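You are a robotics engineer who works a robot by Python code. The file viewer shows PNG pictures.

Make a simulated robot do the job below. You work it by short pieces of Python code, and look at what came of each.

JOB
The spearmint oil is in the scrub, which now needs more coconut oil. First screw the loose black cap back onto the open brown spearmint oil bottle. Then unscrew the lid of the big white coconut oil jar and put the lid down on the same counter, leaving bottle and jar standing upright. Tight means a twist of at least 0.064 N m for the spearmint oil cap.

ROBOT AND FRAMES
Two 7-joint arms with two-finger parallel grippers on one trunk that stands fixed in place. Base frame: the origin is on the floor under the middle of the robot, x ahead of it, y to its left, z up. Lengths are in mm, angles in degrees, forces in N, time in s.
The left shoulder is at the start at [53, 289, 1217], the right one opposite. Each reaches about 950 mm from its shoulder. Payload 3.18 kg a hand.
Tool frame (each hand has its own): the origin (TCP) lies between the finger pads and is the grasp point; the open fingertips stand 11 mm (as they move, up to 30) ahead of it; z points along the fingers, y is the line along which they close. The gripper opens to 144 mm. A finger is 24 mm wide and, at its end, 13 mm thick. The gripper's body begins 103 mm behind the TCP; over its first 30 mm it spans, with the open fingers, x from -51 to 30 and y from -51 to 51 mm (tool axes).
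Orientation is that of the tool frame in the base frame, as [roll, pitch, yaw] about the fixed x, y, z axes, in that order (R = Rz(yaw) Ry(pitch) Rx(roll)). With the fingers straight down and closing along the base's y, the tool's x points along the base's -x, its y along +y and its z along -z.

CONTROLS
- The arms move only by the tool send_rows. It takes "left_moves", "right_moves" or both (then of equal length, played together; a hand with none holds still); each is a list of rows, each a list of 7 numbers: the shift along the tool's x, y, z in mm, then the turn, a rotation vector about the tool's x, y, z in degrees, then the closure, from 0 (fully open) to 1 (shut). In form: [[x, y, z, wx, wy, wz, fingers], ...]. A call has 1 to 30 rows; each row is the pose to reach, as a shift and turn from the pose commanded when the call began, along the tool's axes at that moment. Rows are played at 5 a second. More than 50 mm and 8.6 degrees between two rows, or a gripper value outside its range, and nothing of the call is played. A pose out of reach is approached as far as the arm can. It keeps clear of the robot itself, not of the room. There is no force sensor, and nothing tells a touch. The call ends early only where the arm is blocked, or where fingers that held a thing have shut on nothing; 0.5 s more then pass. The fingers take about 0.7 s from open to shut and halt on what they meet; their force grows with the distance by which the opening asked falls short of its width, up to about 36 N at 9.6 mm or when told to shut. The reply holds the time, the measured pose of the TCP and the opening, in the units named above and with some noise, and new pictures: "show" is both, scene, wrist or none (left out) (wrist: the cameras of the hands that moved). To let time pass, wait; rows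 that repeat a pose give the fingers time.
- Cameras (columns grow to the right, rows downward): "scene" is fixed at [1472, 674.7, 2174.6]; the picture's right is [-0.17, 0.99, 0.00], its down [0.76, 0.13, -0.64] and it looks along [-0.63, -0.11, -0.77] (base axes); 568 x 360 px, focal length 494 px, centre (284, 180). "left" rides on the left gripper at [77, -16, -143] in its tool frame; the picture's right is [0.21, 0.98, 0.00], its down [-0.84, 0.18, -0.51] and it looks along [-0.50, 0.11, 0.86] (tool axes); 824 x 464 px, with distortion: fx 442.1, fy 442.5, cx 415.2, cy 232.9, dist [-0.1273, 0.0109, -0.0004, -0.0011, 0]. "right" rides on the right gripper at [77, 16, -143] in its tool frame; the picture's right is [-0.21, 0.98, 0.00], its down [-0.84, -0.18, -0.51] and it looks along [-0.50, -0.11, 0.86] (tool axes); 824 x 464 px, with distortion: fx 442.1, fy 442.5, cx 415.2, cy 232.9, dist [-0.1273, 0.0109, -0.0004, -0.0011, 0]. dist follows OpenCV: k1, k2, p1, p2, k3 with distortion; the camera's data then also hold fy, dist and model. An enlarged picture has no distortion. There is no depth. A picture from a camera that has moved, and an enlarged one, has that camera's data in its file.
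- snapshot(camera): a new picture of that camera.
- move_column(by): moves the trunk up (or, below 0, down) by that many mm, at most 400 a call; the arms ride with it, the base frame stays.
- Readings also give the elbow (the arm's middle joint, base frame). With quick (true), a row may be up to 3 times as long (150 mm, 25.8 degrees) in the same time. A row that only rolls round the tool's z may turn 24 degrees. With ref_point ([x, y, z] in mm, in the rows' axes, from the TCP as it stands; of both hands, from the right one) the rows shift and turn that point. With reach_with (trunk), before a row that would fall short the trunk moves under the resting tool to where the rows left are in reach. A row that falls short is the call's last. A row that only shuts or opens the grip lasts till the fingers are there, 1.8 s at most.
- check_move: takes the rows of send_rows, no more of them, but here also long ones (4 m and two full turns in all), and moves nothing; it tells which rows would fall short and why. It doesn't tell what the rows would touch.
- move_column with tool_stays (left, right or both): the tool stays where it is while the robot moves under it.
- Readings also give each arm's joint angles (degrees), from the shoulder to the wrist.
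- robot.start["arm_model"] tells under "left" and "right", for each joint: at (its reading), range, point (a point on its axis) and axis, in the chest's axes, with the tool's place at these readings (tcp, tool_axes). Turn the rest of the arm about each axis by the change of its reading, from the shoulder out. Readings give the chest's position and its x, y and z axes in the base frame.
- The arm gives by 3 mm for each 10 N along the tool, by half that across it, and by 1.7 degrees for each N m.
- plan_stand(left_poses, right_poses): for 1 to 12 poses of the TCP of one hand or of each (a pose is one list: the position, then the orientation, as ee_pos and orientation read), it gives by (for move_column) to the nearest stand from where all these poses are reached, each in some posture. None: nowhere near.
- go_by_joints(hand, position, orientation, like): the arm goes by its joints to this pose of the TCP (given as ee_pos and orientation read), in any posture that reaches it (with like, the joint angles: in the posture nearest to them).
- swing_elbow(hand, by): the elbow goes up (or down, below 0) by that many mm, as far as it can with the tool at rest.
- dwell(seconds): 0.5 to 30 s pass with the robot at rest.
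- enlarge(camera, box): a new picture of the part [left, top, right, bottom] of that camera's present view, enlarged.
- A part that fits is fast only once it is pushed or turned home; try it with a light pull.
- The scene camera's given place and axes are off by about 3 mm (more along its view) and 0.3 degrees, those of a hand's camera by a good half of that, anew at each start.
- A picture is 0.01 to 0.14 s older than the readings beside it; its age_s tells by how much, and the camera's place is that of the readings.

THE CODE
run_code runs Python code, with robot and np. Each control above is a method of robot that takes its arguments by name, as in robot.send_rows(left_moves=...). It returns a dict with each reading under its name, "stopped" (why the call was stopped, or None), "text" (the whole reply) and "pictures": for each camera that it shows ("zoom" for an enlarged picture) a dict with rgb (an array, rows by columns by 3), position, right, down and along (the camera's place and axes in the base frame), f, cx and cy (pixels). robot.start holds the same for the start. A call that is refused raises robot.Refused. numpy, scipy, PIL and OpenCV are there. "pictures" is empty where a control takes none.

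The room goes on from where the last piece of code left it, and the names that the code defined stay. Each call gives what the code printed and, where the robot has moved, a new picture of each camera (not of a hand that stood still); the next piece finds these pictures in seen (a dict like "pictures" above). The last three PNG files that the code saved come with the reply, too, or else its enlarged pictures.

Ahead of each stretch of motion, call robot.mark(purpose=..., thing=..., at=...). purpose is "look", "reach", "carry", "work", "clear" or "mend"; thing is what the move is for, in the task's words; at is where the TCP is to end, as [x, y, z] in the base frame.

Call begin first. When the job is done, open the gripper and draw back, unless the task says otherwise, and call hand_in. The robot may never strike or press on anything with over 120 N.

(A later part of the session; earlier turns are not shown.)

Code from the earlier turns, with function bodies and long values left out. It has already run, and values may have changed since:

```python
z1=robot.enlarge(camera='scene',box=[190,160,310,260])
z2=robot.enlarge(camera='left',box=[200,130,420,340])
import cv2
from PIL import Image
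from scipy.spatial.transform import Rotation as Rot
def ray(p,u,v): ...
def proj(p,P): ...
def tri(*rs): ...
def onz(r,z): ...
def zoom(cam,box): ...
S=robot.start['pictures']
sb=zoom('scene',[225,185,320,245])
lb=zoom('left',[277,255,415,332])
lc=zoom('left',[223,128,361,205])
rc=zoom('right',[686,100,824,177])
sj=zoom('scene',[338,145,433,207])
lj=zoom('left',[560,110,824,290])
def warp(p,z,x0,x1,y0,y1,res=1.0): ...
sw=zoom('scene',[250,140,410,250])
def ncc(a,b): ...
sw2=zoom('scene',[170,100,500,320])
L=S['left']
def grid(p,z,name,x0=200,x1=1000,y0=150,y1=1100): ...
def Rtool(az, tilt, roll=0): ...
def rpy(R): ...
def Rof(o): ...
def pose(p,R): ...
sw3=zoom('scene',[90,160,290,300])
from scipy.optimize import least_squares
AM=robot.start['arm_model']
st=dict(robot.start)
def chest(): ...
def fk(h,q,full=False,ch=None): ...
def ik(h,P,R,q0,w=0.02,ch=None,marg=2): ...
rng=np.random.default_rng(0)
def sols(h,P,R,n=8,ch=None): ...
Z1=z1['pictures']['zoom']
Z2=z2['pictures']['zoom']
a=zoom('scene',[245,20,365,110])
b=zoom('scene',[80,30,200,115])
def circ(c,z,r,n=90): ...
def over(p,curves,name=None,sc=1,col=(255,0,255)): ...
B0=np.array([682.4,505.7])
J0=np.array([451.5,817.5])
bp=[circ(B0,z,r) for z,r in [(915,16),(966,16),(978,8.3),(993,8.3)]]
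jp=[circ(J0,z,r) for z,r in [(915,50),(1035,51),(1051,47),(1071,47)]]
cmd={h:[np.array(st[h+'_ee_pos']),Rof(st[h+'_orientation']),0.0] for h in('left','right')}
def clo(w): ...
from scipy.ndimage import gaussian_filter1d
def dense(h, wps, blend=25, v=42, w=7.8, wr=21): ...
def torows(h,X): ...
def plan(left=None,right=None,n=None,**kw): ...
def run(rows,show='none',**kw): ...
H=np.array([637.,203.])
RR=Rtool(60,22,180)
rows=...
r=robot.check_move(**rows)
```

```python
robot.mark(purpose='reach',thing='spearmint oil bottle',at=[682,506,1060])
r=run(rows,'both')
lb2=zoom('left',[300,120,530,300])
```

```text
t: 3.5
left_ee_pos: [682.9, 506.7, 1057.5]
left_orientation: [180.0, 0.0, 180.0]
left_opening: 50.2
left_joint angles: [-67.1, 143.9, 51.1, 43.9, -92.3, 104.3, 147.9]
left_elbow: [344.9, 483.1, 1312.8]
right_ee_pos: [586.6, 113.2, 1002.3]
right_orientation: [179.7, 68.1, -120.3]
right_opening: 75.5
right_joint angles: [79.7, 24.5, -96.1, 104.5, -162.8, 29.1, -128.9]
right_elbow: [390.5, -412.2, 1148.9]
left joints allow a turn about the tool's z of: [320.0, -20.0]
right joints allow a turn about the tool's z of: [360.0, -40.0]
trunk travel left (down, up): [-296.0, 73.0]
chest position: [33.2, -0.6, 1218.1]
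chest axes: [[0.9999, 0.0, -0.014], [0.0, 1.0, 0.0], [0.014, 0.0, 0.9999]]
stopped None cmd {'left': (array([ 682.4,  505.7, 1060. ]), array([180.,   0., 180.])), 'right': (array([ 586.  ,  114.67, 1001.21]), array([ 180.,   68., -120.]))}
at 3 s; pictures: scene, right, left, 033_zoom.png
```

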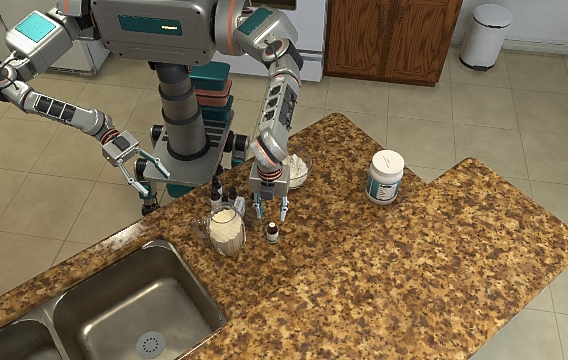

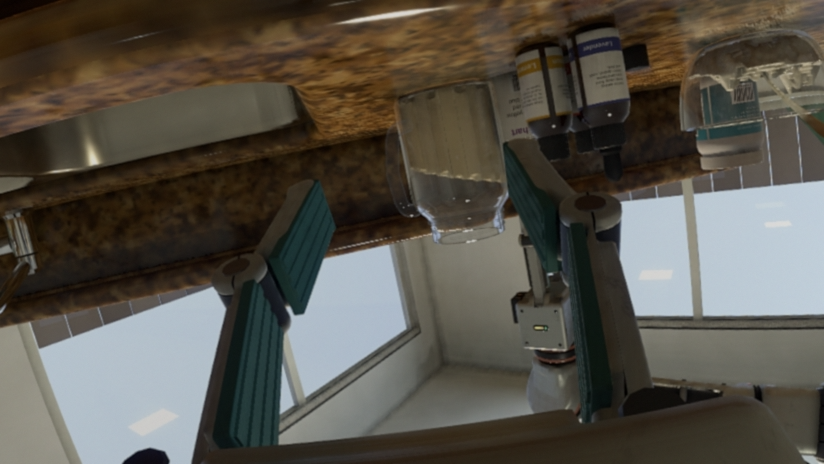

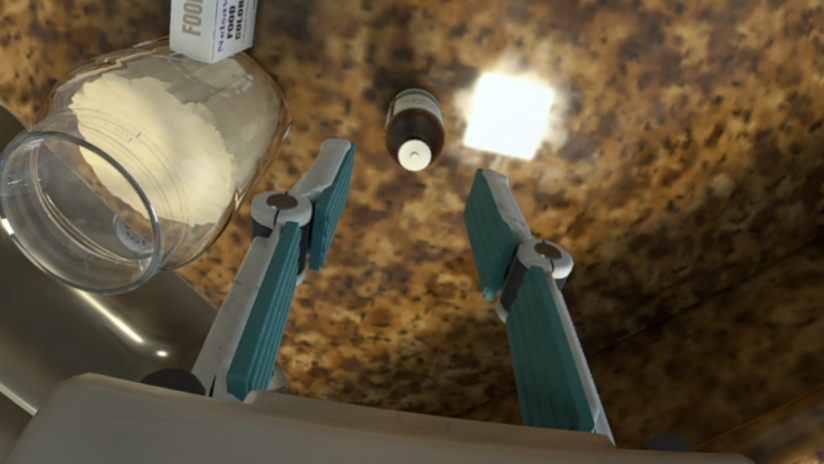

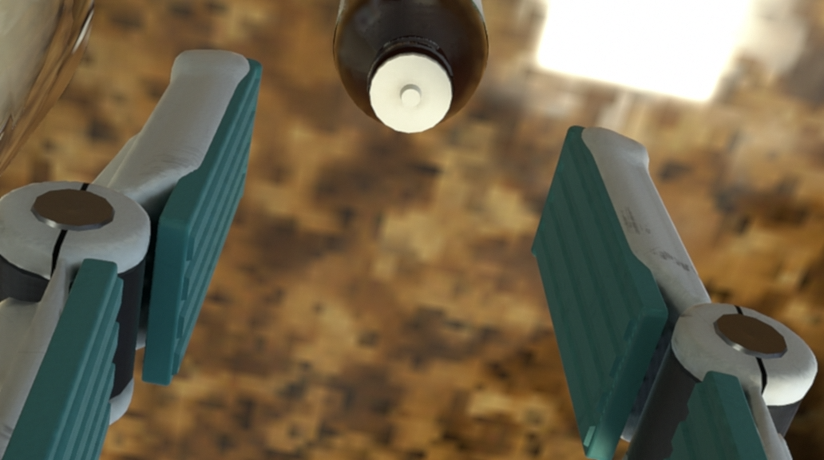

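```python
def tool(h): return np.array(st[h+'_ee_pos']),Rof(st[h+'_orientation'])
def tray(h,p,u,v):
    P,R=tool(h);o,d=ray(p,u,v);return R.T@(o-P),R.T@d
def onax(r,i,val):
    o,d=r;return o+d*(val-o[i])/d[i]
print(onax(tray('left',lb2,260,61),0,12),onax(tray('left',lb2,569,126),0,12),onax(tray('left',lb2,531,252),0,-12))
print(onax(tray('left',lb2,569,126),1,25.1),onax(tray('left',lb2,531,252),1,25.1))
print('bottle',tri(ray(sb,282,238),ray(lb,389,354),ray(lb2,411,93)),tri(ray(lb,389,354),ray(lb2,411,93)),onz(ray(lb2,411,93),993))
rows=plan(left=[([*B0,1140],None,None),([637,203,1140],Rtool(150,90),None),([637,203,1010],None,None)]);print(robot.check_move(**rows)['text'])
H=np.array([515.,285.])
for z in(1140,1230):
    print(ik('left',np.r_[H,z],Rtool(145,90),np.array(st['left_joint angles'])))
for az,t in [(60,22),(60,10),(50,10),(45,10),(55,15),(70,10),(60,0)]:
  for z in (1073,1125):
    q,e=ik('right',np.r_[H,z],Rtool(az,t,180),np.array(st['right_joint angles']))
    rows=plan(right=[([*H,z],Rtool(az,t,180),None)])
    print(az,t,z,q.round(0),round(e,2),fk('right',q,True)[2][3].round(0),robot.check_move(**rows)['text'])
```

```text
[ 12.   -28.98  31.44] [12.   23.23 30.42] [-12.    23.06  29.37]
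[ 9.04 25.1  38.46] [-16.47  25.1   38.15]
bottle (array([682.76, 505.66, 993.07]), [0.39, 0.35, 0.47]) (array([683.78, 505.53, 991.49]), [0.08, 0.08]) [683.25 505.49 993.  ]
left hand would fall short: row 8, 9, 10, 11, 12, 13, 14, 15 (row 8: joint 1, 2 at its end (1 is at the shoulder); short by 11.0 mm and 1.0 degrees; another posture of the arm reaches the last pose; with reach_with the robot looks for a place from which the rows are in reach)
(array([-46.82, 136.42,  60.02, 101.16, -93.79, 104.56, 160.74]), np.float64(0.008830158039984687))
(array([-38.74, 140.85,  59.18,  92.  , -91.3 , 115.37, 150.24]), np.float64(0.006544056312446541))
60 22 1073 [  86.   -1.  -92.   96. -162.   47. -129.] 10.22 [ 416. -254. 1187.] right hand would fall short: row 5, 6, 7, 8 (row 5: joint 5 at its end (1 is at the shoulder); short by 20.0 mm and 0.0 degrees; another posture of the arm reaches the last pose; with reach_with the robot looks for a place from which the rows are in reach)
60 22 1125 [  93.   -1.  -92.   98. -160.   49. -126.] 0.0 [ 417. -253. 1229.] every row is in reach
60 10 1073 [  53.   -2.  -65.   95. -162.   43. -170.] 36.15 [ 347. -249. 1004.] right hand would fall short: row 4, 5, 6, 7, 8 (row 4: joint 5, 7 at its end (1 is at the shoulder); short by 18.0 mm and 1.0 degrees; another posture of the arm reaches the last pose; with reach_with the robot looks for a place from which the rows are in reach)
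60 10 1125 [  62.   -1.  -67.   97. -162.   48. -163.] 33.68 [ 378. -252. 1054.] right hand would fall short: row 4, 5, 6, 7, 8 (row 4: joint 5 at its end (1 is at the shoulder); short by 15.0 mm and 1.0 degrees; another posture of the arm reaches the last pose; with reach_with the robot looks for a place from which the rows are in reach)
50 10 1073 [  53.   -2.  -63.   93. -162.   44. -170.] 82.59 [ 348. -246. 1007.] right hand would fall short: row 3, 4, 5, 6, 7, 8 (row 3: joint 5, 7 at its end (1 is at the shoulder); short by 14.0 mm and 1.0 degrees; another posture of the arm reaches the last pose; with reach_with the robot looks for a place from which the rows are in reach)
50 10 1125 [ 131.  -19. -119.   96. -162.   47.  -68.] 62.89 [ 320. -146. 1422.] right hand would fall short: row 3, 4, 5, 6, 7, 8 (row 3: joint 5 at its end (1 is at the shoulder); short by 18.0 mm and 1.0 degrees; another posture of the arm reaches the last pose; with reach_with the robot looks for a place from which the rows are in reach)
45 10 1073 [ 125.  -21. -120.   95. -162.   54.  -71.] 72.6 [ 334. -133. 1393.] right hand would fall short: row 3, 4, 5, 6, 7, 8 (row 3: joint 5, 7 at its end (1 is at the shoulder); short by 24.0 mm and 2.0 degrees; another posture of the arm reaches the last pose; with reach_with the robot looks for a place from which the rows are in reach)
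45 10 1125 [ 133.  -21. -120.   97. -162.   53.  -66.] 53.44 [ 309. -133. 1427.] right hand would fall short: row 3, 4, 5, 6, 7, 8 (row 3: joint 5, 7 at its end (1 is at the shoulder); short by 22.0 mm and 3.0 degrees; another posture of the arm reaches the last pose; with reach_with the robot looks for a place from which the rows are in reach)
55 15 1073 [  81.   -0.  -87.   94. -162.   47. -134.] 50.44 [ 413. -257. 1160.] right hand would fall short: row 4, 5, 6, 7, 8 (row 4: joint 5 at its end (1 is at the shoulder); short by 36.0 mm and 2.0 degrees; another posture of the arm reaches the last pose; with reach_with the robot looks for a place from which the rows are in reach)
55 15 1125 [  98.   -2.  -96.   97. -162.   48. -116.] 36.02 [ 414. -247. 1259.] right hand would fall short: row 4, 5, 6, 7, 8 (row 4: joint 5 at its end (1 is at the shoulder); short by 38.0 mm and 2.0 degrees; another posture of the arm reaches the last pose; with reach_with the robot looks for a place from which the rows are in reach)
70 10 1073 [  65.    3.  -78.   95. -162.   32. -150.] 0.03 [ 383. -277. 1062.] every row is in reach
70 10 1125 [  76.    4.  -82.   97. -162.   32. -138.] 0.01 [ 407. -282. 1128.] every row is in reach
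60 0 1073 [  45.   -2.  -63.   93. -162.   26. -170.] 38.74 [ 317. -250.  968.] right hand would fall short: row 4, 5, 6, 7, 8 (row 4: joint 5, 7 at its end (1 is at the shoulder); short by 22.0 mm and 2.0 degrees; another posture of the arm reaches the last pose; with reach_with the robot looks for a place from which the rows are in reach)
60 0 1125 [  50.   -3.  -61.   96. -162.   33. -170.] 39.55 [ 337. -244.  992.] right hand would fall short: row 4, 5, 6, 7, 8 (row 4: joint 5, 7 at its end (1 is at the shoulder); short by 24.0 mm and 2.0 degrees; another posture of the arm reaches the last pose; with reach_with the robot looks for a place from which the rows are in reach)
at 3 s; pictures: scene
```

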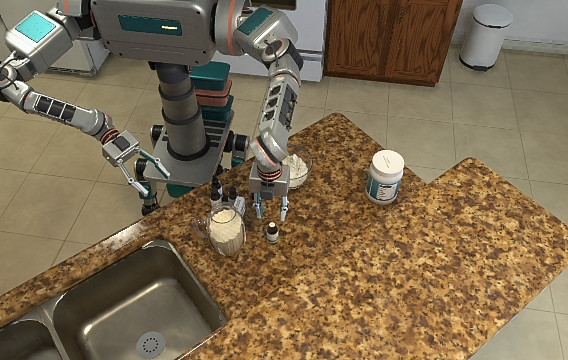

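```python
def tray0(h,u,v):
    P=np.array(robot.start[h+'_ee_pos']);R=Rof(robot.start[h+'_orientation']);o,d=ray(S[h],u,v);return R.T@(o-P),R.T@d
for x in (14,16):
    print(onax(tray('left',lb2,73,209),0,x),onax(tray('left',lb2,750,335),0,x),onax(tray0('left',81.5,202.5),0,x),onax(tray0('left',710,314),0,x))
    print('R',onax(tray('right',seen['right'],236,267),0,x),onax(tray('right',seen['right'],590,202),0,x),onax(tray0('right',113,319),0,x),onax(tray0('right',745,211),0,x))
sf=zoom('scene',[225,185,320,245])
P,R=tool('left')
def pad(P,R,w,tip=30,L=55):
    return [np.array([P+R@[x,s*w/2,z] for x,z in[(12,tip),(-12,tip),(-12,tip-L),(12,tip-L),(12,tip)]]) for s in(1,-1)]
over(sf,pad(P,R,50.2),'a.png',2);over(lb2,pad(P,R,50.2),'b.png',1.6);
```

```text
[ 14.   -42.69 -32.39] [ 14.    37.15 -32.44] [ 14.   -89.61 -49.55] [ 14.    86.83 -49.69]
R [ 14.   -54.09 -32.37] [ 14.    52.86 -32.61] [ 14.   -86.61 -52.3 ] [ 14.    85.98 -54.17]
[ 16.   -41.87 -35.98] [ 16.    35.4  -36.03] [ 16.   -87.27 -52.53] [ 16.    83.55 -52.66]
R [ 16.   -51.87 -35.84] [ 16.    51.7  -36.07] [ 16.   -83.27 -55.23] [ 16.    83.73 -57.04]
at 3 s; pictures: a.png, b.png
```

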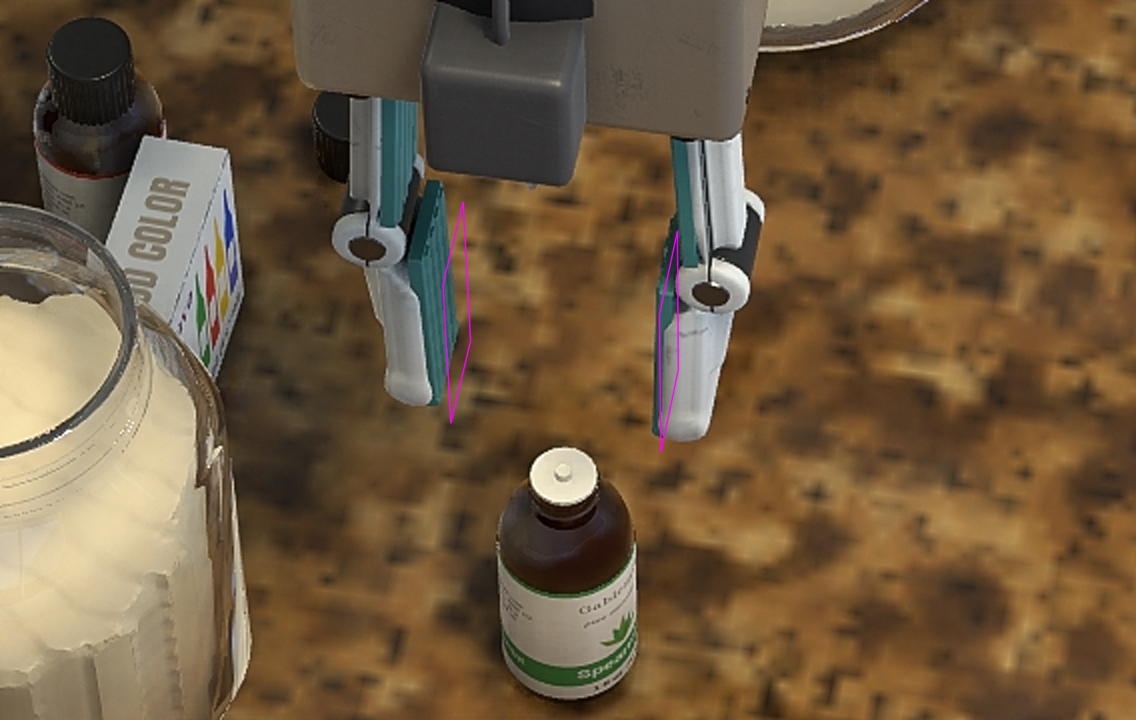

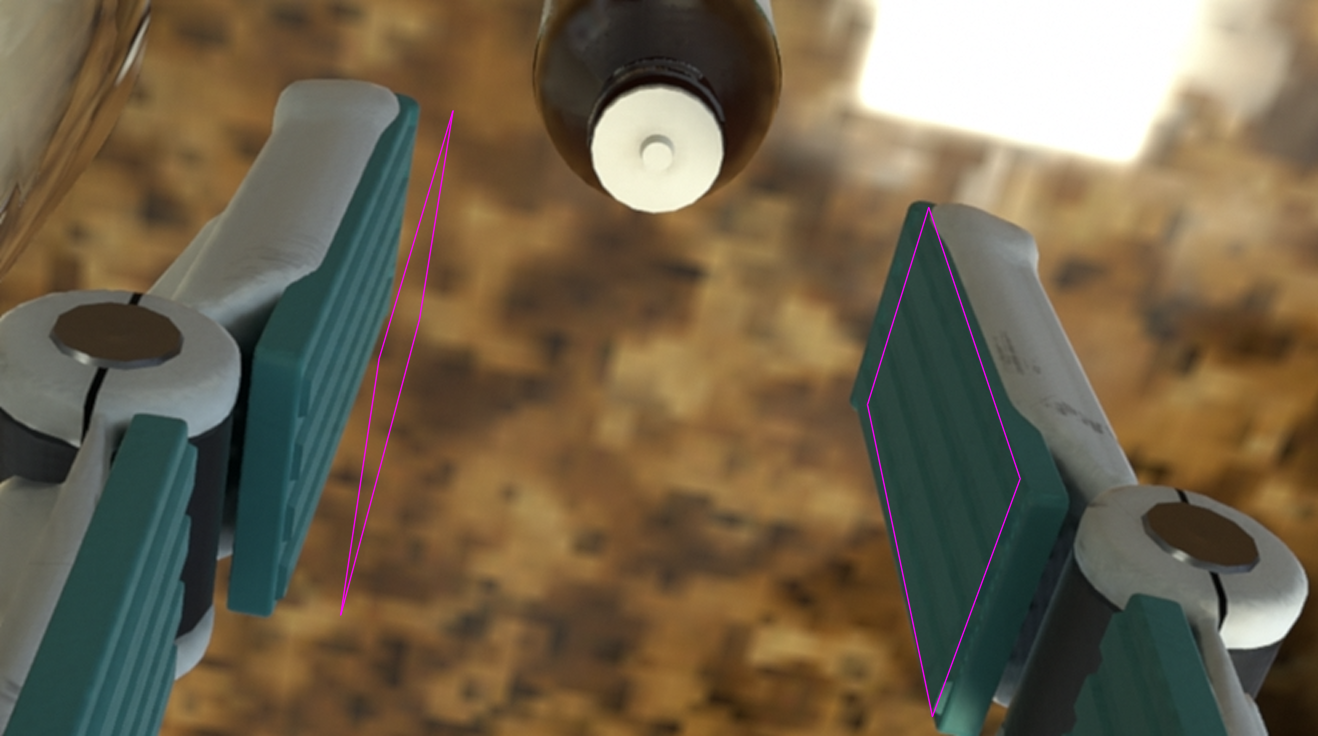

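```python
L2=seen['left'];R2=seen['right']
T0={h:(np.array(robot.start[h+'_ee_pos']),Rof(robot.start[h+'_orientation'])) for h in('left','right')}
T1={h:tool(h) for h in('left','right')}
def corr(p,d):
    M=np.c_[p['right'],p['down'],p['along']];q=dict(p);M2=M@Rot.from_rotvec(d[3:],degrees=True).as_matrix()
    q['position']=np.array(p['position'])+M@d[:3];q['right'],q['down'],q['along']=M2.T;return q
# counter matches
def hp(im):
    g=cv2.GaussianBlur(im.astype(np.float32).mean(2),(0,0),2);return g-cv2.GaussianBlur(g,(0,0),14)
M=[]
def match(n1,p1,n2,p2,x,y):
    for p in(p1,p2):
        uv=proj(p,[[x+i,y+j,915] for i in(-22,22) for j in(-22,22)]);hh,ww=p['rgb'].shape[:2]
        if (uv<0).any() or (uv[:,0]>ww).any() or (uv[:,1]>hh).any(): return
    A=hp(warp(p1,915,x-20,x+20,y-20,y+20,.5));B=hp(warp(p2,915,x-28,x+28,y-28,y+28,.5))
    _,mx,_,l=cv2.minMaxLoc(cv2.matchTemplate(B,A,cv2.TM_CCOEFF_NORMED))
    if mx>0.8 and 0<l[0]<32 and 0<l[1]<32: M.append((n1,p1,proj(p1,[x,y,915])[0]+.5,n2,p2,proj(p2,[x+(l[1]-16)/2,y+(l[0]-16)/2,915])[0]+.5))
for x in range(330,860,40):
    for y in range(150,860,40):
        match('scene',sw2,'left',L,x,y);match('scene',sw2,'left',L2,x,y);match('left',L,'left',L2,x,y);match('scene',sw3,'right',S['right'],x,y);match('left',L,'right',S['right'],x,y)
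print(len(M),sum(m[3]=='right' for m in M))
ci={'scene':0,'left':6,'right':12}
# finger marks: cam,pic,toolpose,opening,kind,sx,sy,uv
F=[('scene',a,T0['left'],144,'d',-1,-1,(128,232)),('scene',a,T0['left'],144,'d',-1,1,(378,257)),
('scene',b,T0['right'],144,'d',-1,-1,(146,228)),('scene',b,T0['right'],144,'d',-1,1,(385,256)),
('scene',sf,T1['left'],50,'d',-1,-1,(183,124)),('scene',sf,T1['left'],50,'d',-1,1,(356,146.5)),
('scene',sf,T1['left'],50,'t',-1,-1,(220,202.5)),('scene',sf,T1['left'],50,'t',-1,1,(327,218)),
('left',lb2,T1['left'],50,'d',1,-1,(73,209)),('left',lb2,T1['left'],50,'d',1,1,(750,335)),
('left',lb2,T1['left'],50,'t',1,-1,(262,61)),('left',lb2,T1['left'],50,'t',1,1,(568,126)),('left',lb2,T1['left'],50,'t',-1,1,(531,252)),
('left',L,T0['left'],144,'d',1,-1,(81.5,202.5)),('left',L,T0['left'],144,'d',1,1,(710,314)),
('right',R2,T1['right'],75,'d',1,-1,(236,267)),('right',R2,T1['right'],75,'d',1,1,(590,202)),
('right',S['right'],T0['right'],144,'d',1,-1,(113,319)),('right',S['right'],T0['right'],144,'d',1,1,(745,211))]
W=[[('scene',sb,177,54),('left',lc,412,255),('right',rc,615,260)],[('scene',sb,282,238),('left',lb,389,354),('left',lb2,411,93)],[('scene',sj,295,81),('left',lj,421,293)]]
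def res(x,show=False):
    C=lambda n,p:corr(p,x[ci[n]:ci[n]+6]);zc,dx,dy,dz,z144,tx,ty=x[18:25]
    r=list(x[:6]/[3,3,5,.3,.3,.3])+list(x[6:12]/[1.7,1.7,2.5,.17,.17,.17])+list(x[12:18]/[1.7,1.7,2.5,.17,.17,.17])+[(z144-11)/.4,(tx-12)/1,ty/.5]
    for n,p,(P,R),w,k,sx,sy,uv in F:
        tip={144:z144,50:29.7,75:29.7}[w]
        X=P+R@([sx*dx,sy*(w/2+dy),tip-dz] if k=='d' else [sx*tx,sy*(w/2+ty),tip])
        o,d=ray(C(n,p),*uv);e=np.cross(X-o,d);r+=list(e/(0.6 if n=='scene' else .3))
        if show: print(n,k,w,np.linalg.norm(e).round(2),end='; ')
    for ob in W:
        rs=[ray(C(n,p),u,v) for n,p,u,v in ob];X,e=tri(*rs)
        if show: print(X,e)
        for o,d in rs:r+=list(np.cross(X-o,d)/.6)
    for n1,p1,u1,n2,p2,u2 in M:
        r+=list((onz(ray(C(n1,p1),*u1),zc)-onz(ray(C(n2,p2),*u2),zc))[:2]/2.0)
    return np.array(r)
s=least_squares(res,np.r_[np.zeros(18),915,14,15,62,11,12,0],loss='soft_l1',f_scale=2)
print(s.x);res(s.x,True);print(np.sqrt(np.diag(np.linalg.inv(s.jac.T@s.jac))))
CAL={n:s.x[i:i+6] for n,i in ci.items()}
```

```text
123 21
[  0.25   2.14  -3.26  -0.07   0.08   0.13   2.32   0.38   1.86  -0.06
   0.04  -0.06   0.06  -1.43   2.28  -0.32   0.04  -0.23 911.6   13.78
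  14.77  61.43  11.02  12.19   0.49]
scene d 144 0.02; scene d 144 1.09; scene d 144 0.93; scene d 144 0.32; scene d 50 0.55; scene d 50 0.18; scene t 50 0.13; scene t 50 0.47; left d 50 0.27; left d 50 0.36; left t 50 0.31; left t 50 0.41; left t 50 0.18; left d 144 1.24; left d 144 0.98; right d 75 0.86; right d 75 0.7; right d 144 0.62; right d 144 0.61; [538.96 423.31 931.19] [0.29, 0.29, 0.32]
[685.   508.39 990.11] [0.13, 0.25, 0.23]
[ 445.01  818.4  1067.6 ] [0.5, 0.5]
[1.88 2.28 1.46 0.09 0.08 0.04 0.23 0.27 0.76 0.05 0.05 0.06 0.33 0.43
 0.85 0.09 0.08 0.08 0.63 0.44 0.22 0.86 0.3  0.2  0.19]
at 3 s; pictures: none, as the robot has not moved
```

```python
def cz(cam,box): return corr(zoom(cam,box),CAL[cam])
def cs(cam): return corr(robot.snapshot(camera=cam)['pictures'][cam],CAL[cam])
def tipz(w): return 30-53.3+np.sqrt(53.3**2-(w/2+14.8-46)**2)
B0=np.array([685.,508.4]);C0=np.array([539.,423.3]);ZC=911.6
for x in (685,683,680):
    rows=plan(left=[([x,B0[1],1003.5],None,None)],v=20,blend=8);print(robot.check_move(**rows)['text'])
rows=plan(left=[([*B0,1003.5],None,None),([*B0,1140],None,None),([*H,1140],Rtool(145,90),None)],blend=0);print(robot.check_move(**rows)['text'])
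print(ik('left',np.r_[B0,1003.5],Rtool(180,90),np.array(st['left_joint angles']),marg=0))
print(ik('left',np.r_[C0,942],Rtool(150,90),np.array(st['left_joint angles']),marg=0))
```

```text
every row is in reach
every row is in reach
every row is in reach
every row is in reach
(array([-66.  , 147.  ,  32.9 ,  46.74, -71.02,  89.62, 151.12]), np.float64(2.2142911610615026))
(array([ -64.32,  122.55,   51.95,   98.45, -103.7 ,   85.43,  160.03]), np.float64(0.010759872313594125))
at 3 s; pictures: scene
```

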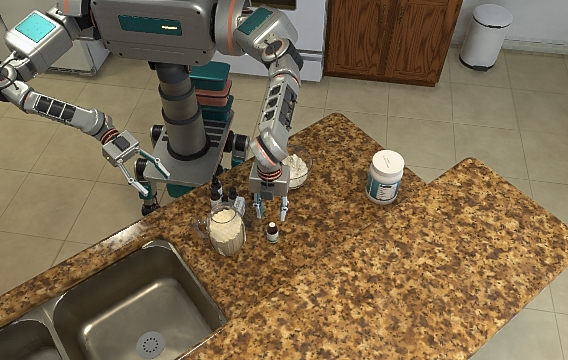

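```python
robot.mark(purpose='reach',thing='spearmint oil bottle',at=[684,508,1004])
r=run(plan(left=[([684,507.8,1005],None,clo(40))],v=20,blend=8))
l=cz('left',[300,130,530,300]);sc=cz('scene',[225,185,320,245])
print(onax(tray('left',l,412,200),2,10))
P,R=tool('left');cv=pad(P,R,st['left_opening'],tipz(40))+[circ(B0,990,8.2)]
over(l,cv,'a.png',1.5);over(sc,cv,'b.png',2);
```

```text
t: 4.9
left_ee_pos: [681.9, 508.0, 1003.5]
left_orientation: [180.0, -0.1, 180.0]
left_opening: 40.9
left_joint angles: [-66.5, 146.8, 34.5, 46.2, -72.8, 91.0, 150.9]
left_elbow: [354.7, 471.8, 1315.6]
right_ee_pos: [586.5, 113.2, 1002.2]
right_orientation: [179.6, 67.9, -120.5]
right_opening: 75.5
right_joint angles: [79.7, 24.5, -96.0, 104.6, -162.8, 29.2, -128.9]
right_elbow: [390.5, -412.2, 1148.9]
left joints allow a turn about the tool's z of: [320.0, -20.0]
trunk travel left (down, up): [-296.0, 73.0]
chest position: [33.2, -0.6, 1217.6]
chest axes: [[0.9999, 0.0, -0.0143], [0.0, 1.0, 0.0001], [0.0143, -0.0001, 0.9999]]
stopped None cmd {'left': (array([ 684. ,  507.8, 1005. ]), array([180.,   0., 180.])), 'right': (array([ 586.  ,  114.67, 1001.21]), array([ 180.,   68., -120.]))}
[-0.18  2.36 10.  ]
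at 5 s; pictures: scene, left, a.png, b.png
```

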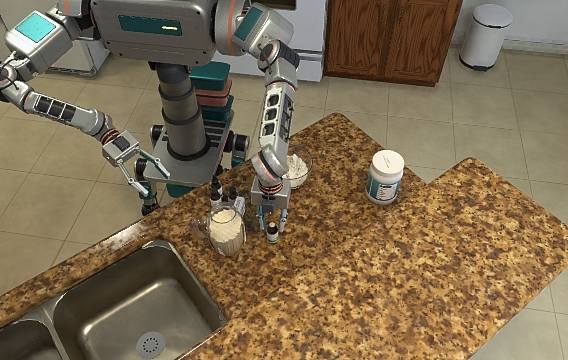

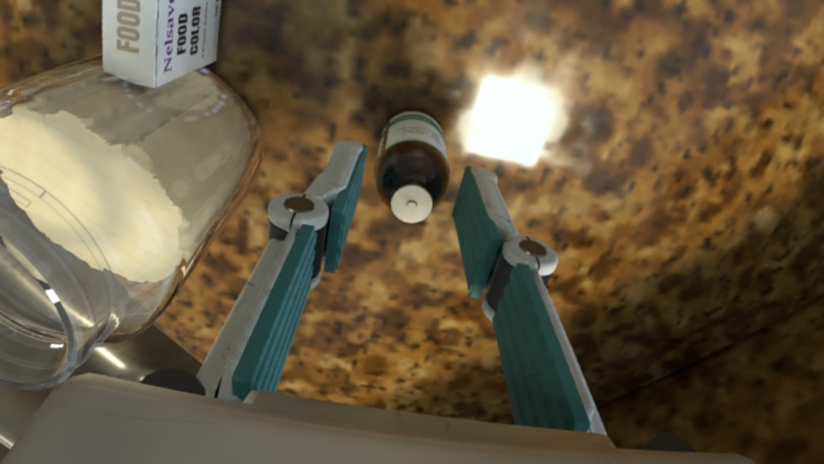

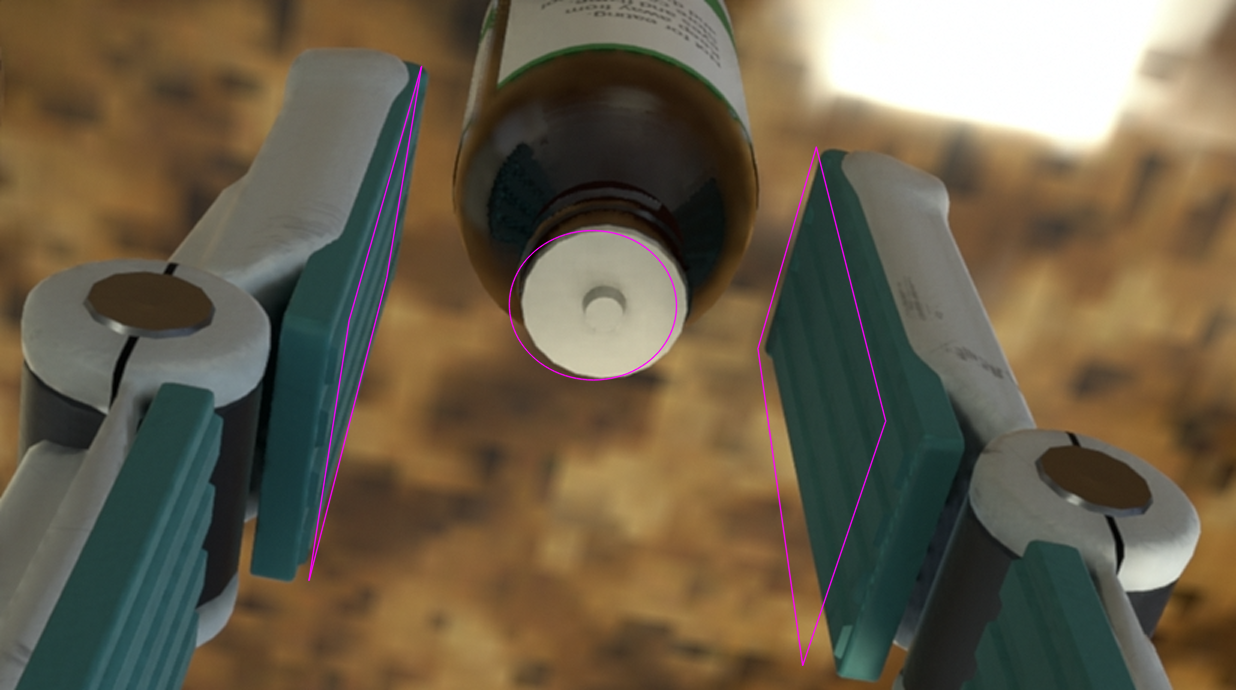

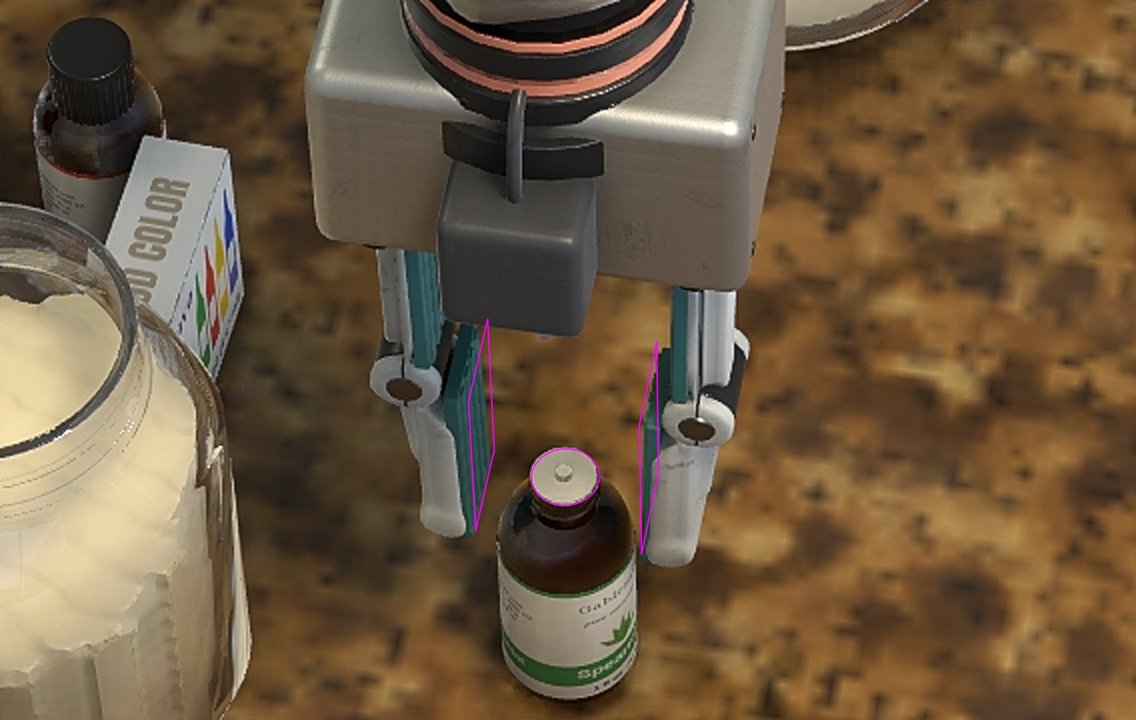

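```python
def grip(h,*cs_): return run({h+'_moves':[[0,0,0,0,0,0,c] for c in cs_]})
r=grip('left',clo(24),1.0)
if 12<st['left_opening']<21:
    RR=Rtool(73,12,180)
    robot.mark(purpose='carry',thing='spearmint oil bottle',at=[515,285,1138])
    r=run(plan(left=[([682,507.8,1045],None,None)],v=16,blend=6))
    l=cz('left',[300,100,530,270]);sc=cz('scene',[225,185,320,245])
```

```text
t: 6.2
left_ee_pos: [682.5, 507.0, 1005.8]
left_orientation: [179.9, 0.1, 180.0]
left_opening: 16.1
left_joint angles: [-66.1, 146.7, 34.4, 46.7, -72.9, 90.8, 151.2]
left_elbow: [351.7, 472.5, 1316.4]
right_ee_pos: [586.2, 113.1, 1002.3]
right_orientation: [179.6, 68.0, -120.4]
right_opening: 75.5
right_joint angles: [79.7, 24.5, -96.0, 104.6, -162.8, 29.1, -128.9]
right_elbow: [390.5, -412.2, 1148.9]
left joints allow a turn about the tool's z of: [320.0, -20.0]
trunk travel left (down, up): [-296.0, 73.0]
chest position: [32.9, -0.6, 1217.6]
chest axes: [[0.9999, 0.0, -0.014], [0.0, 1.0, 0.0001], [0.014, -0.0001, 0.9999]]
stopped None cmd {'left': (array([ 684. ,  507.8, 1005. ]), array([180.,   0., 180.])), 'right': (array([ 586.  ,  114.67, 1001.21]), array([ 180.,   68., -120.]))}
t: 7.6
left_ee_pos: [682.0, 507.8, 1043.8]
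left_orientation: [179.9, 0.0, 180.0]
left_opening: 16.4
left_joint angles: [-63.6, 146.9, 35.7, 45.2, -76.0, 96.4, 148.6]
left_elbow: [348.3, 472.3, 1328.7]
right_ee_pos: [586.6, 113.2, 1002.2]
right_orientation: [179.6, 67.9, -120.5]
right_opening: 75.5
right_joint angles: [79.8, 24.5, -96.0, 104.6, -162.7, 29.2, -128.9]
right_elbow: [390.5, -412.2, 1148.9]
left joints allow a turn about the tool's z of: [320.0, -20.0]
trunk travel left (down, up): [-296.0, 73.0]
chest position: [34.0, -0.1, 1217.1]
chest axes: [[0.9999, 0.0, -0.0147], [0.0, 1.0, 0.0001], [0.0147, -0.0001, 0.9999]]
stopped None cmd {'left': (array([ 682. ,  507.8, 1045. ]), array([180.,   0., 180.])), 'right': (array([ 586.  ,  114.67, 1001.21]), array([ 180.,   68., -120.]))}
at 8 s; pictures: scene, left, 063_zoom.png, 064_zoom.png
```

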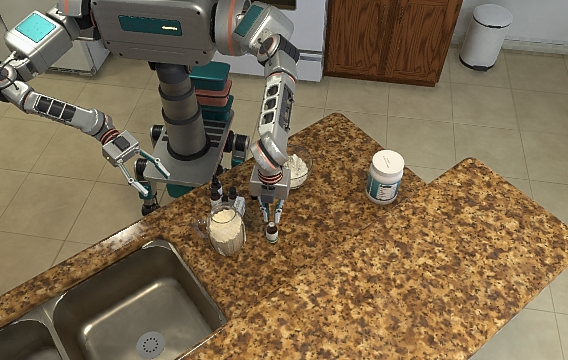

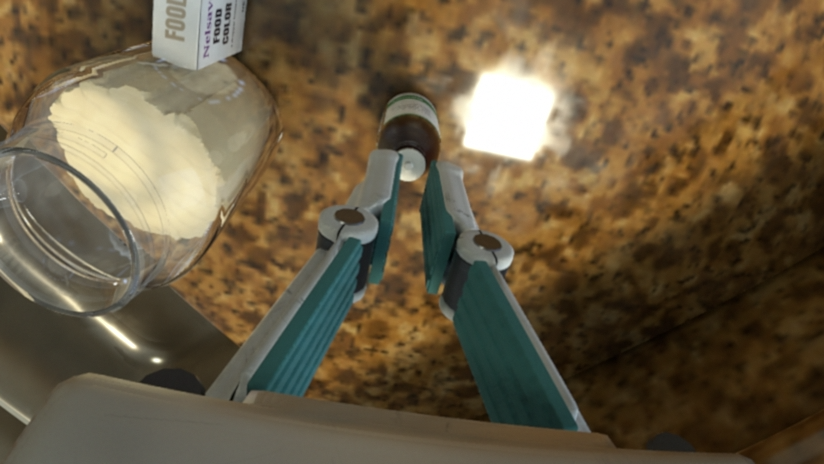

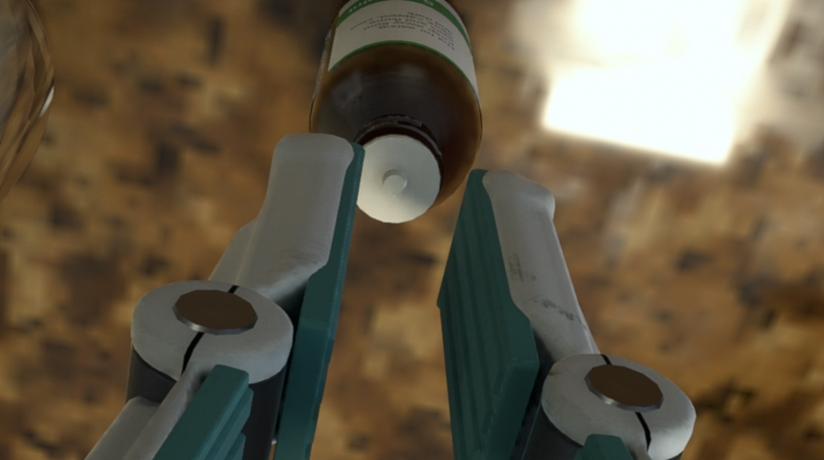

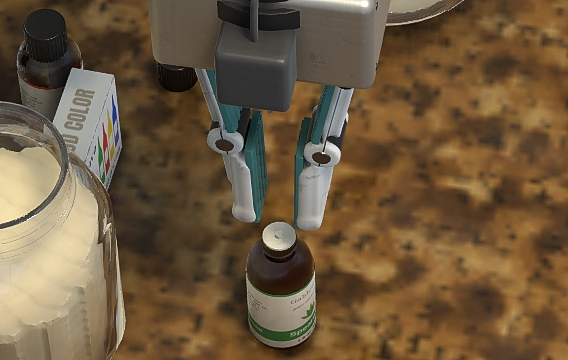

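```python
print(cmd['left'][2])
r=robot.snapshot(camera='left');print(r['text'])
l=cz('left',[345,110,483,200]);sc=cz('scene',[225,185,320,245])
P,R=tool('left');cv=pad(P,R,st['left_opening'],tipz(16))+[circ(B0,990,8.2)]
over(l,cv,'a.png',1.5);over(sc,cv,'b.png',2);
Image.fromarray(cv2.resize((255*(sc['rgb'][200:355,220:345]/255.)**0.55).astype(np.uint8),None,fx=6,fy=6,interpolation=cv2.INTER_CUBIC)).save('c.png')
```

```text
1.0
taken
at 8 s; pictures: a.png, b.png, c.png
```

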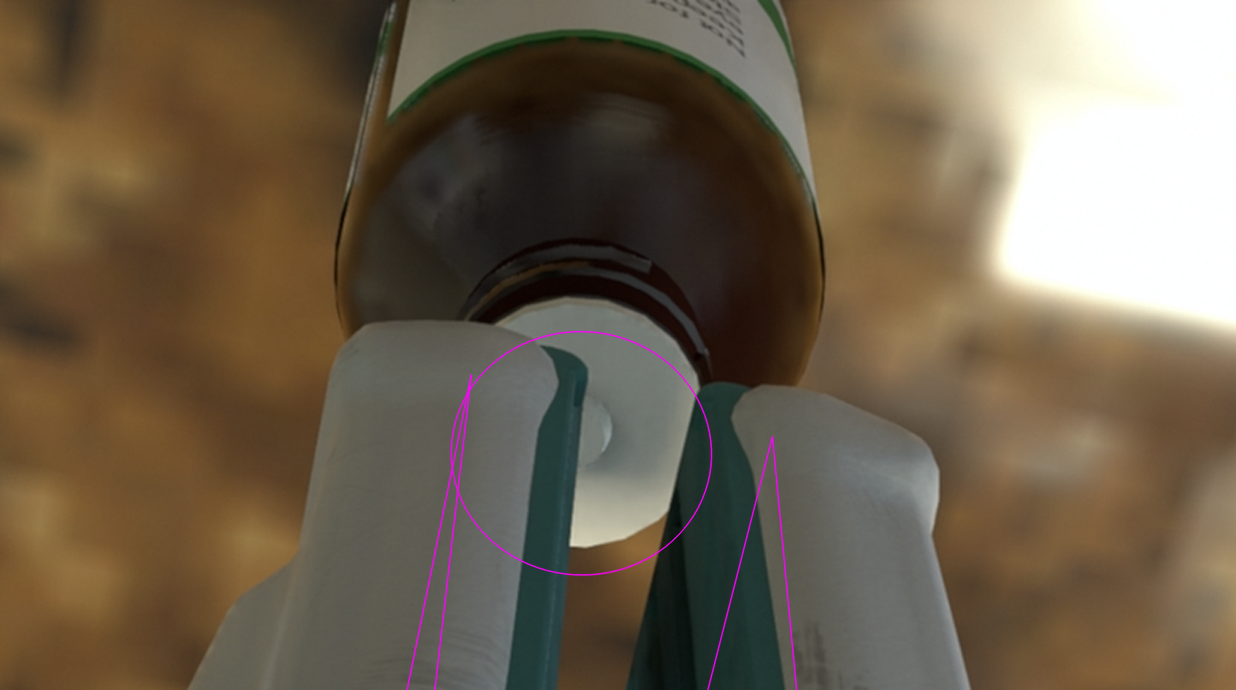

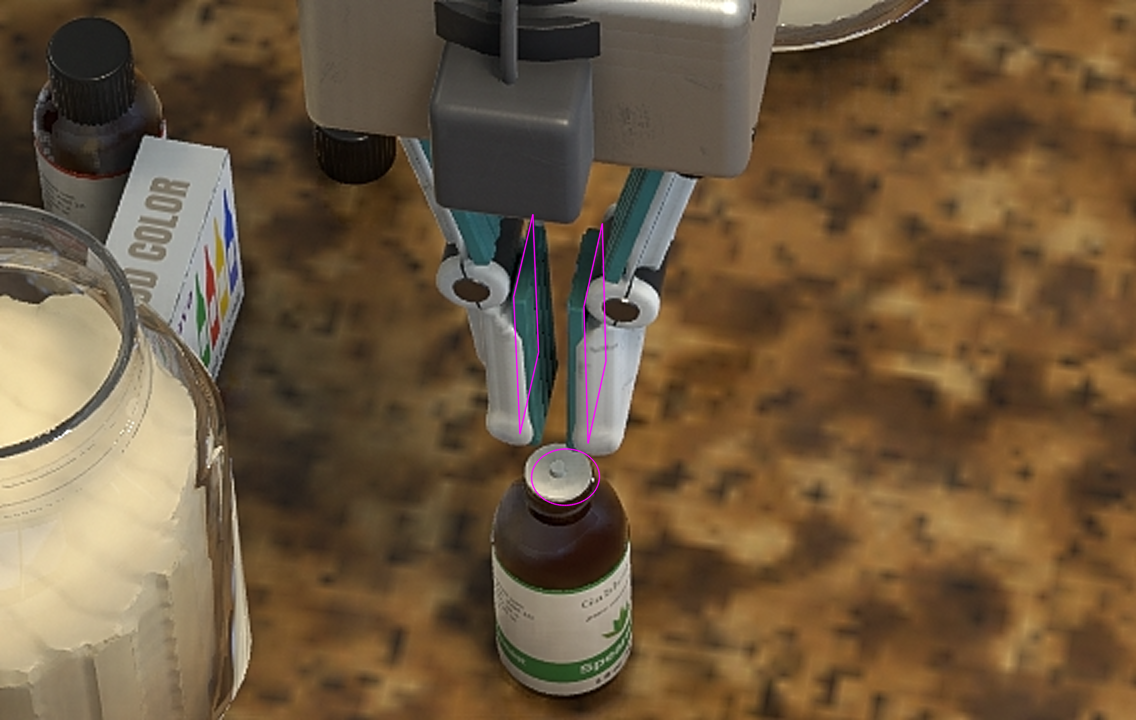

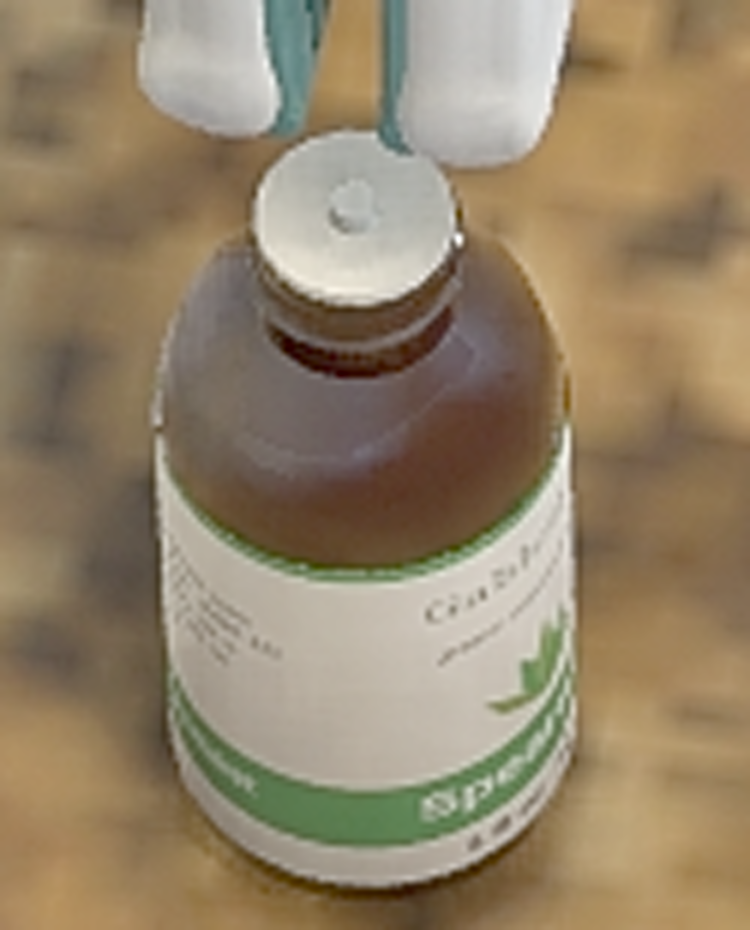

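```python
import time
ims=[]
for i in range(3):
    l=cz('left',[345,110,483,200]);ims.append(l['rgb'][150:400,250:620]);time.sleep(0.3)
Image.fromarray(np.hstack(ims)).save('a.png')
print([repr(x[6]) for x in plan(left=[([682,507.8,1085],None,None)],v=16,blend=6)['left_moves']])
l=cz('left',[300,120,530,300]);Image.fromarray(l['rgb']).save('b.png')
```

```text
['1.0', '1.0', '1.0', '1.0', '1.0']
at 8 s; pictures: a.png, b.png
```

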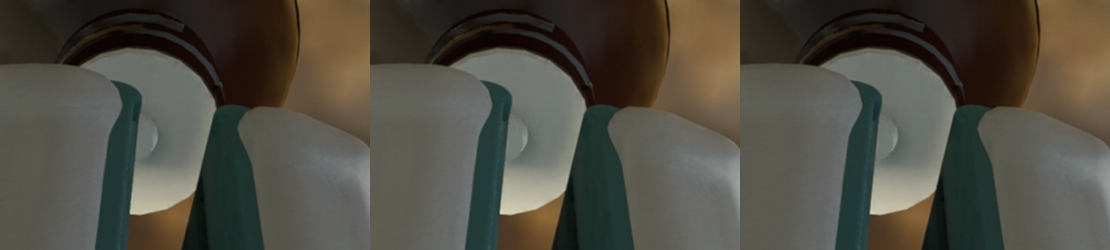

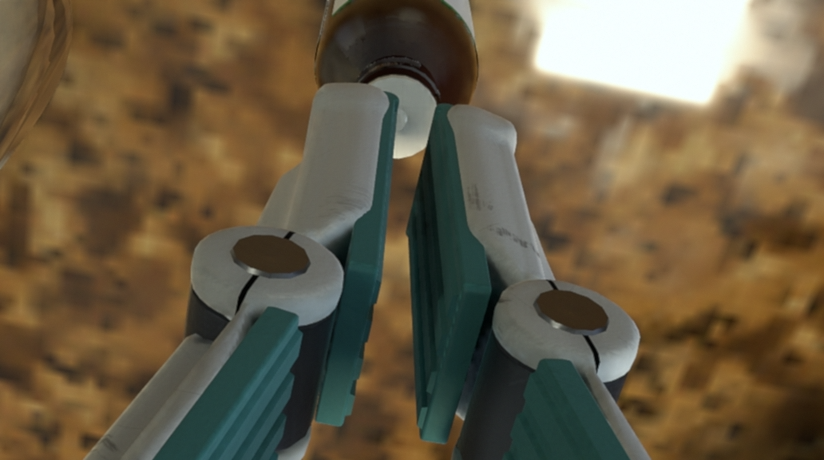

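```python
for uv in[(270,256),(571,311)]: print(onax(tray('left',l,*uv),0,13.78)+[0,0,61.43])
l3=cz('left',[300,100,530,270])
for uv in[(215,311),(624,386)]: print('16',onax(tray('left',l3,*uv),0,13.78)+[0,0,61.43])
l4=cz('left',[300,130,530,300])
for uv in[(149/1.5,301/1.5),(1063/1.5,479/1.5)]: print('41',onax(tray('left',l4,*uv),0,13.78)+[0,0,61.43])
print(tri(ray(l3,396,179),ray(sc,279.3,236.3)),onz(ray(l3,396,179),990))
lbc=corr(lb,CAL['left']);sbc=corr(sb,CAL['scene'])
def gam(p,g=.5):
    q=dict(p);q['rgb']=(255*(p['rgb']/255.)**g).astype(np.uint8);return q
bp=[circ(B0,z,r) for z,r in [(968,17),(979,7.5),(982,8.5),(990,8.2)]]
Image.fromarray(np.hstack([over(gam(lbc),bp,sc=4)[760:1600,1250:2050],over(gam(sbc),bp,sc=9)[1940:2780,2200:2950]])).save('a.png')
Image.fromarray(np.hstack([over(gam(lbc),[],sc=4)[760:1600,1250:2050],over(gam(sbc),[],sc=9)[1940:2780,2200:2950]])).save('b.png')
rr=cz('right',[500,20,660,190]);Image.fromarray(gam(rr)['rgb'][::-1,::-1]).save('c.png')
```

```text
[ 13.78 -16.42  28.75]
[13.78 18.82 29.11]
16 [ 13.78 -21.63  29.97]
16 [13.78 24.1  30.43]
41 [ 13.78 -34.16  31.44]
41 [13.78 33.96 30.66]
(array([683.47, 507.35, 989.02]), [0.69, 0.69]) [682.95 507.96 990.  ]
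at 8 s; pictures: a.png, b.png, c.png
```

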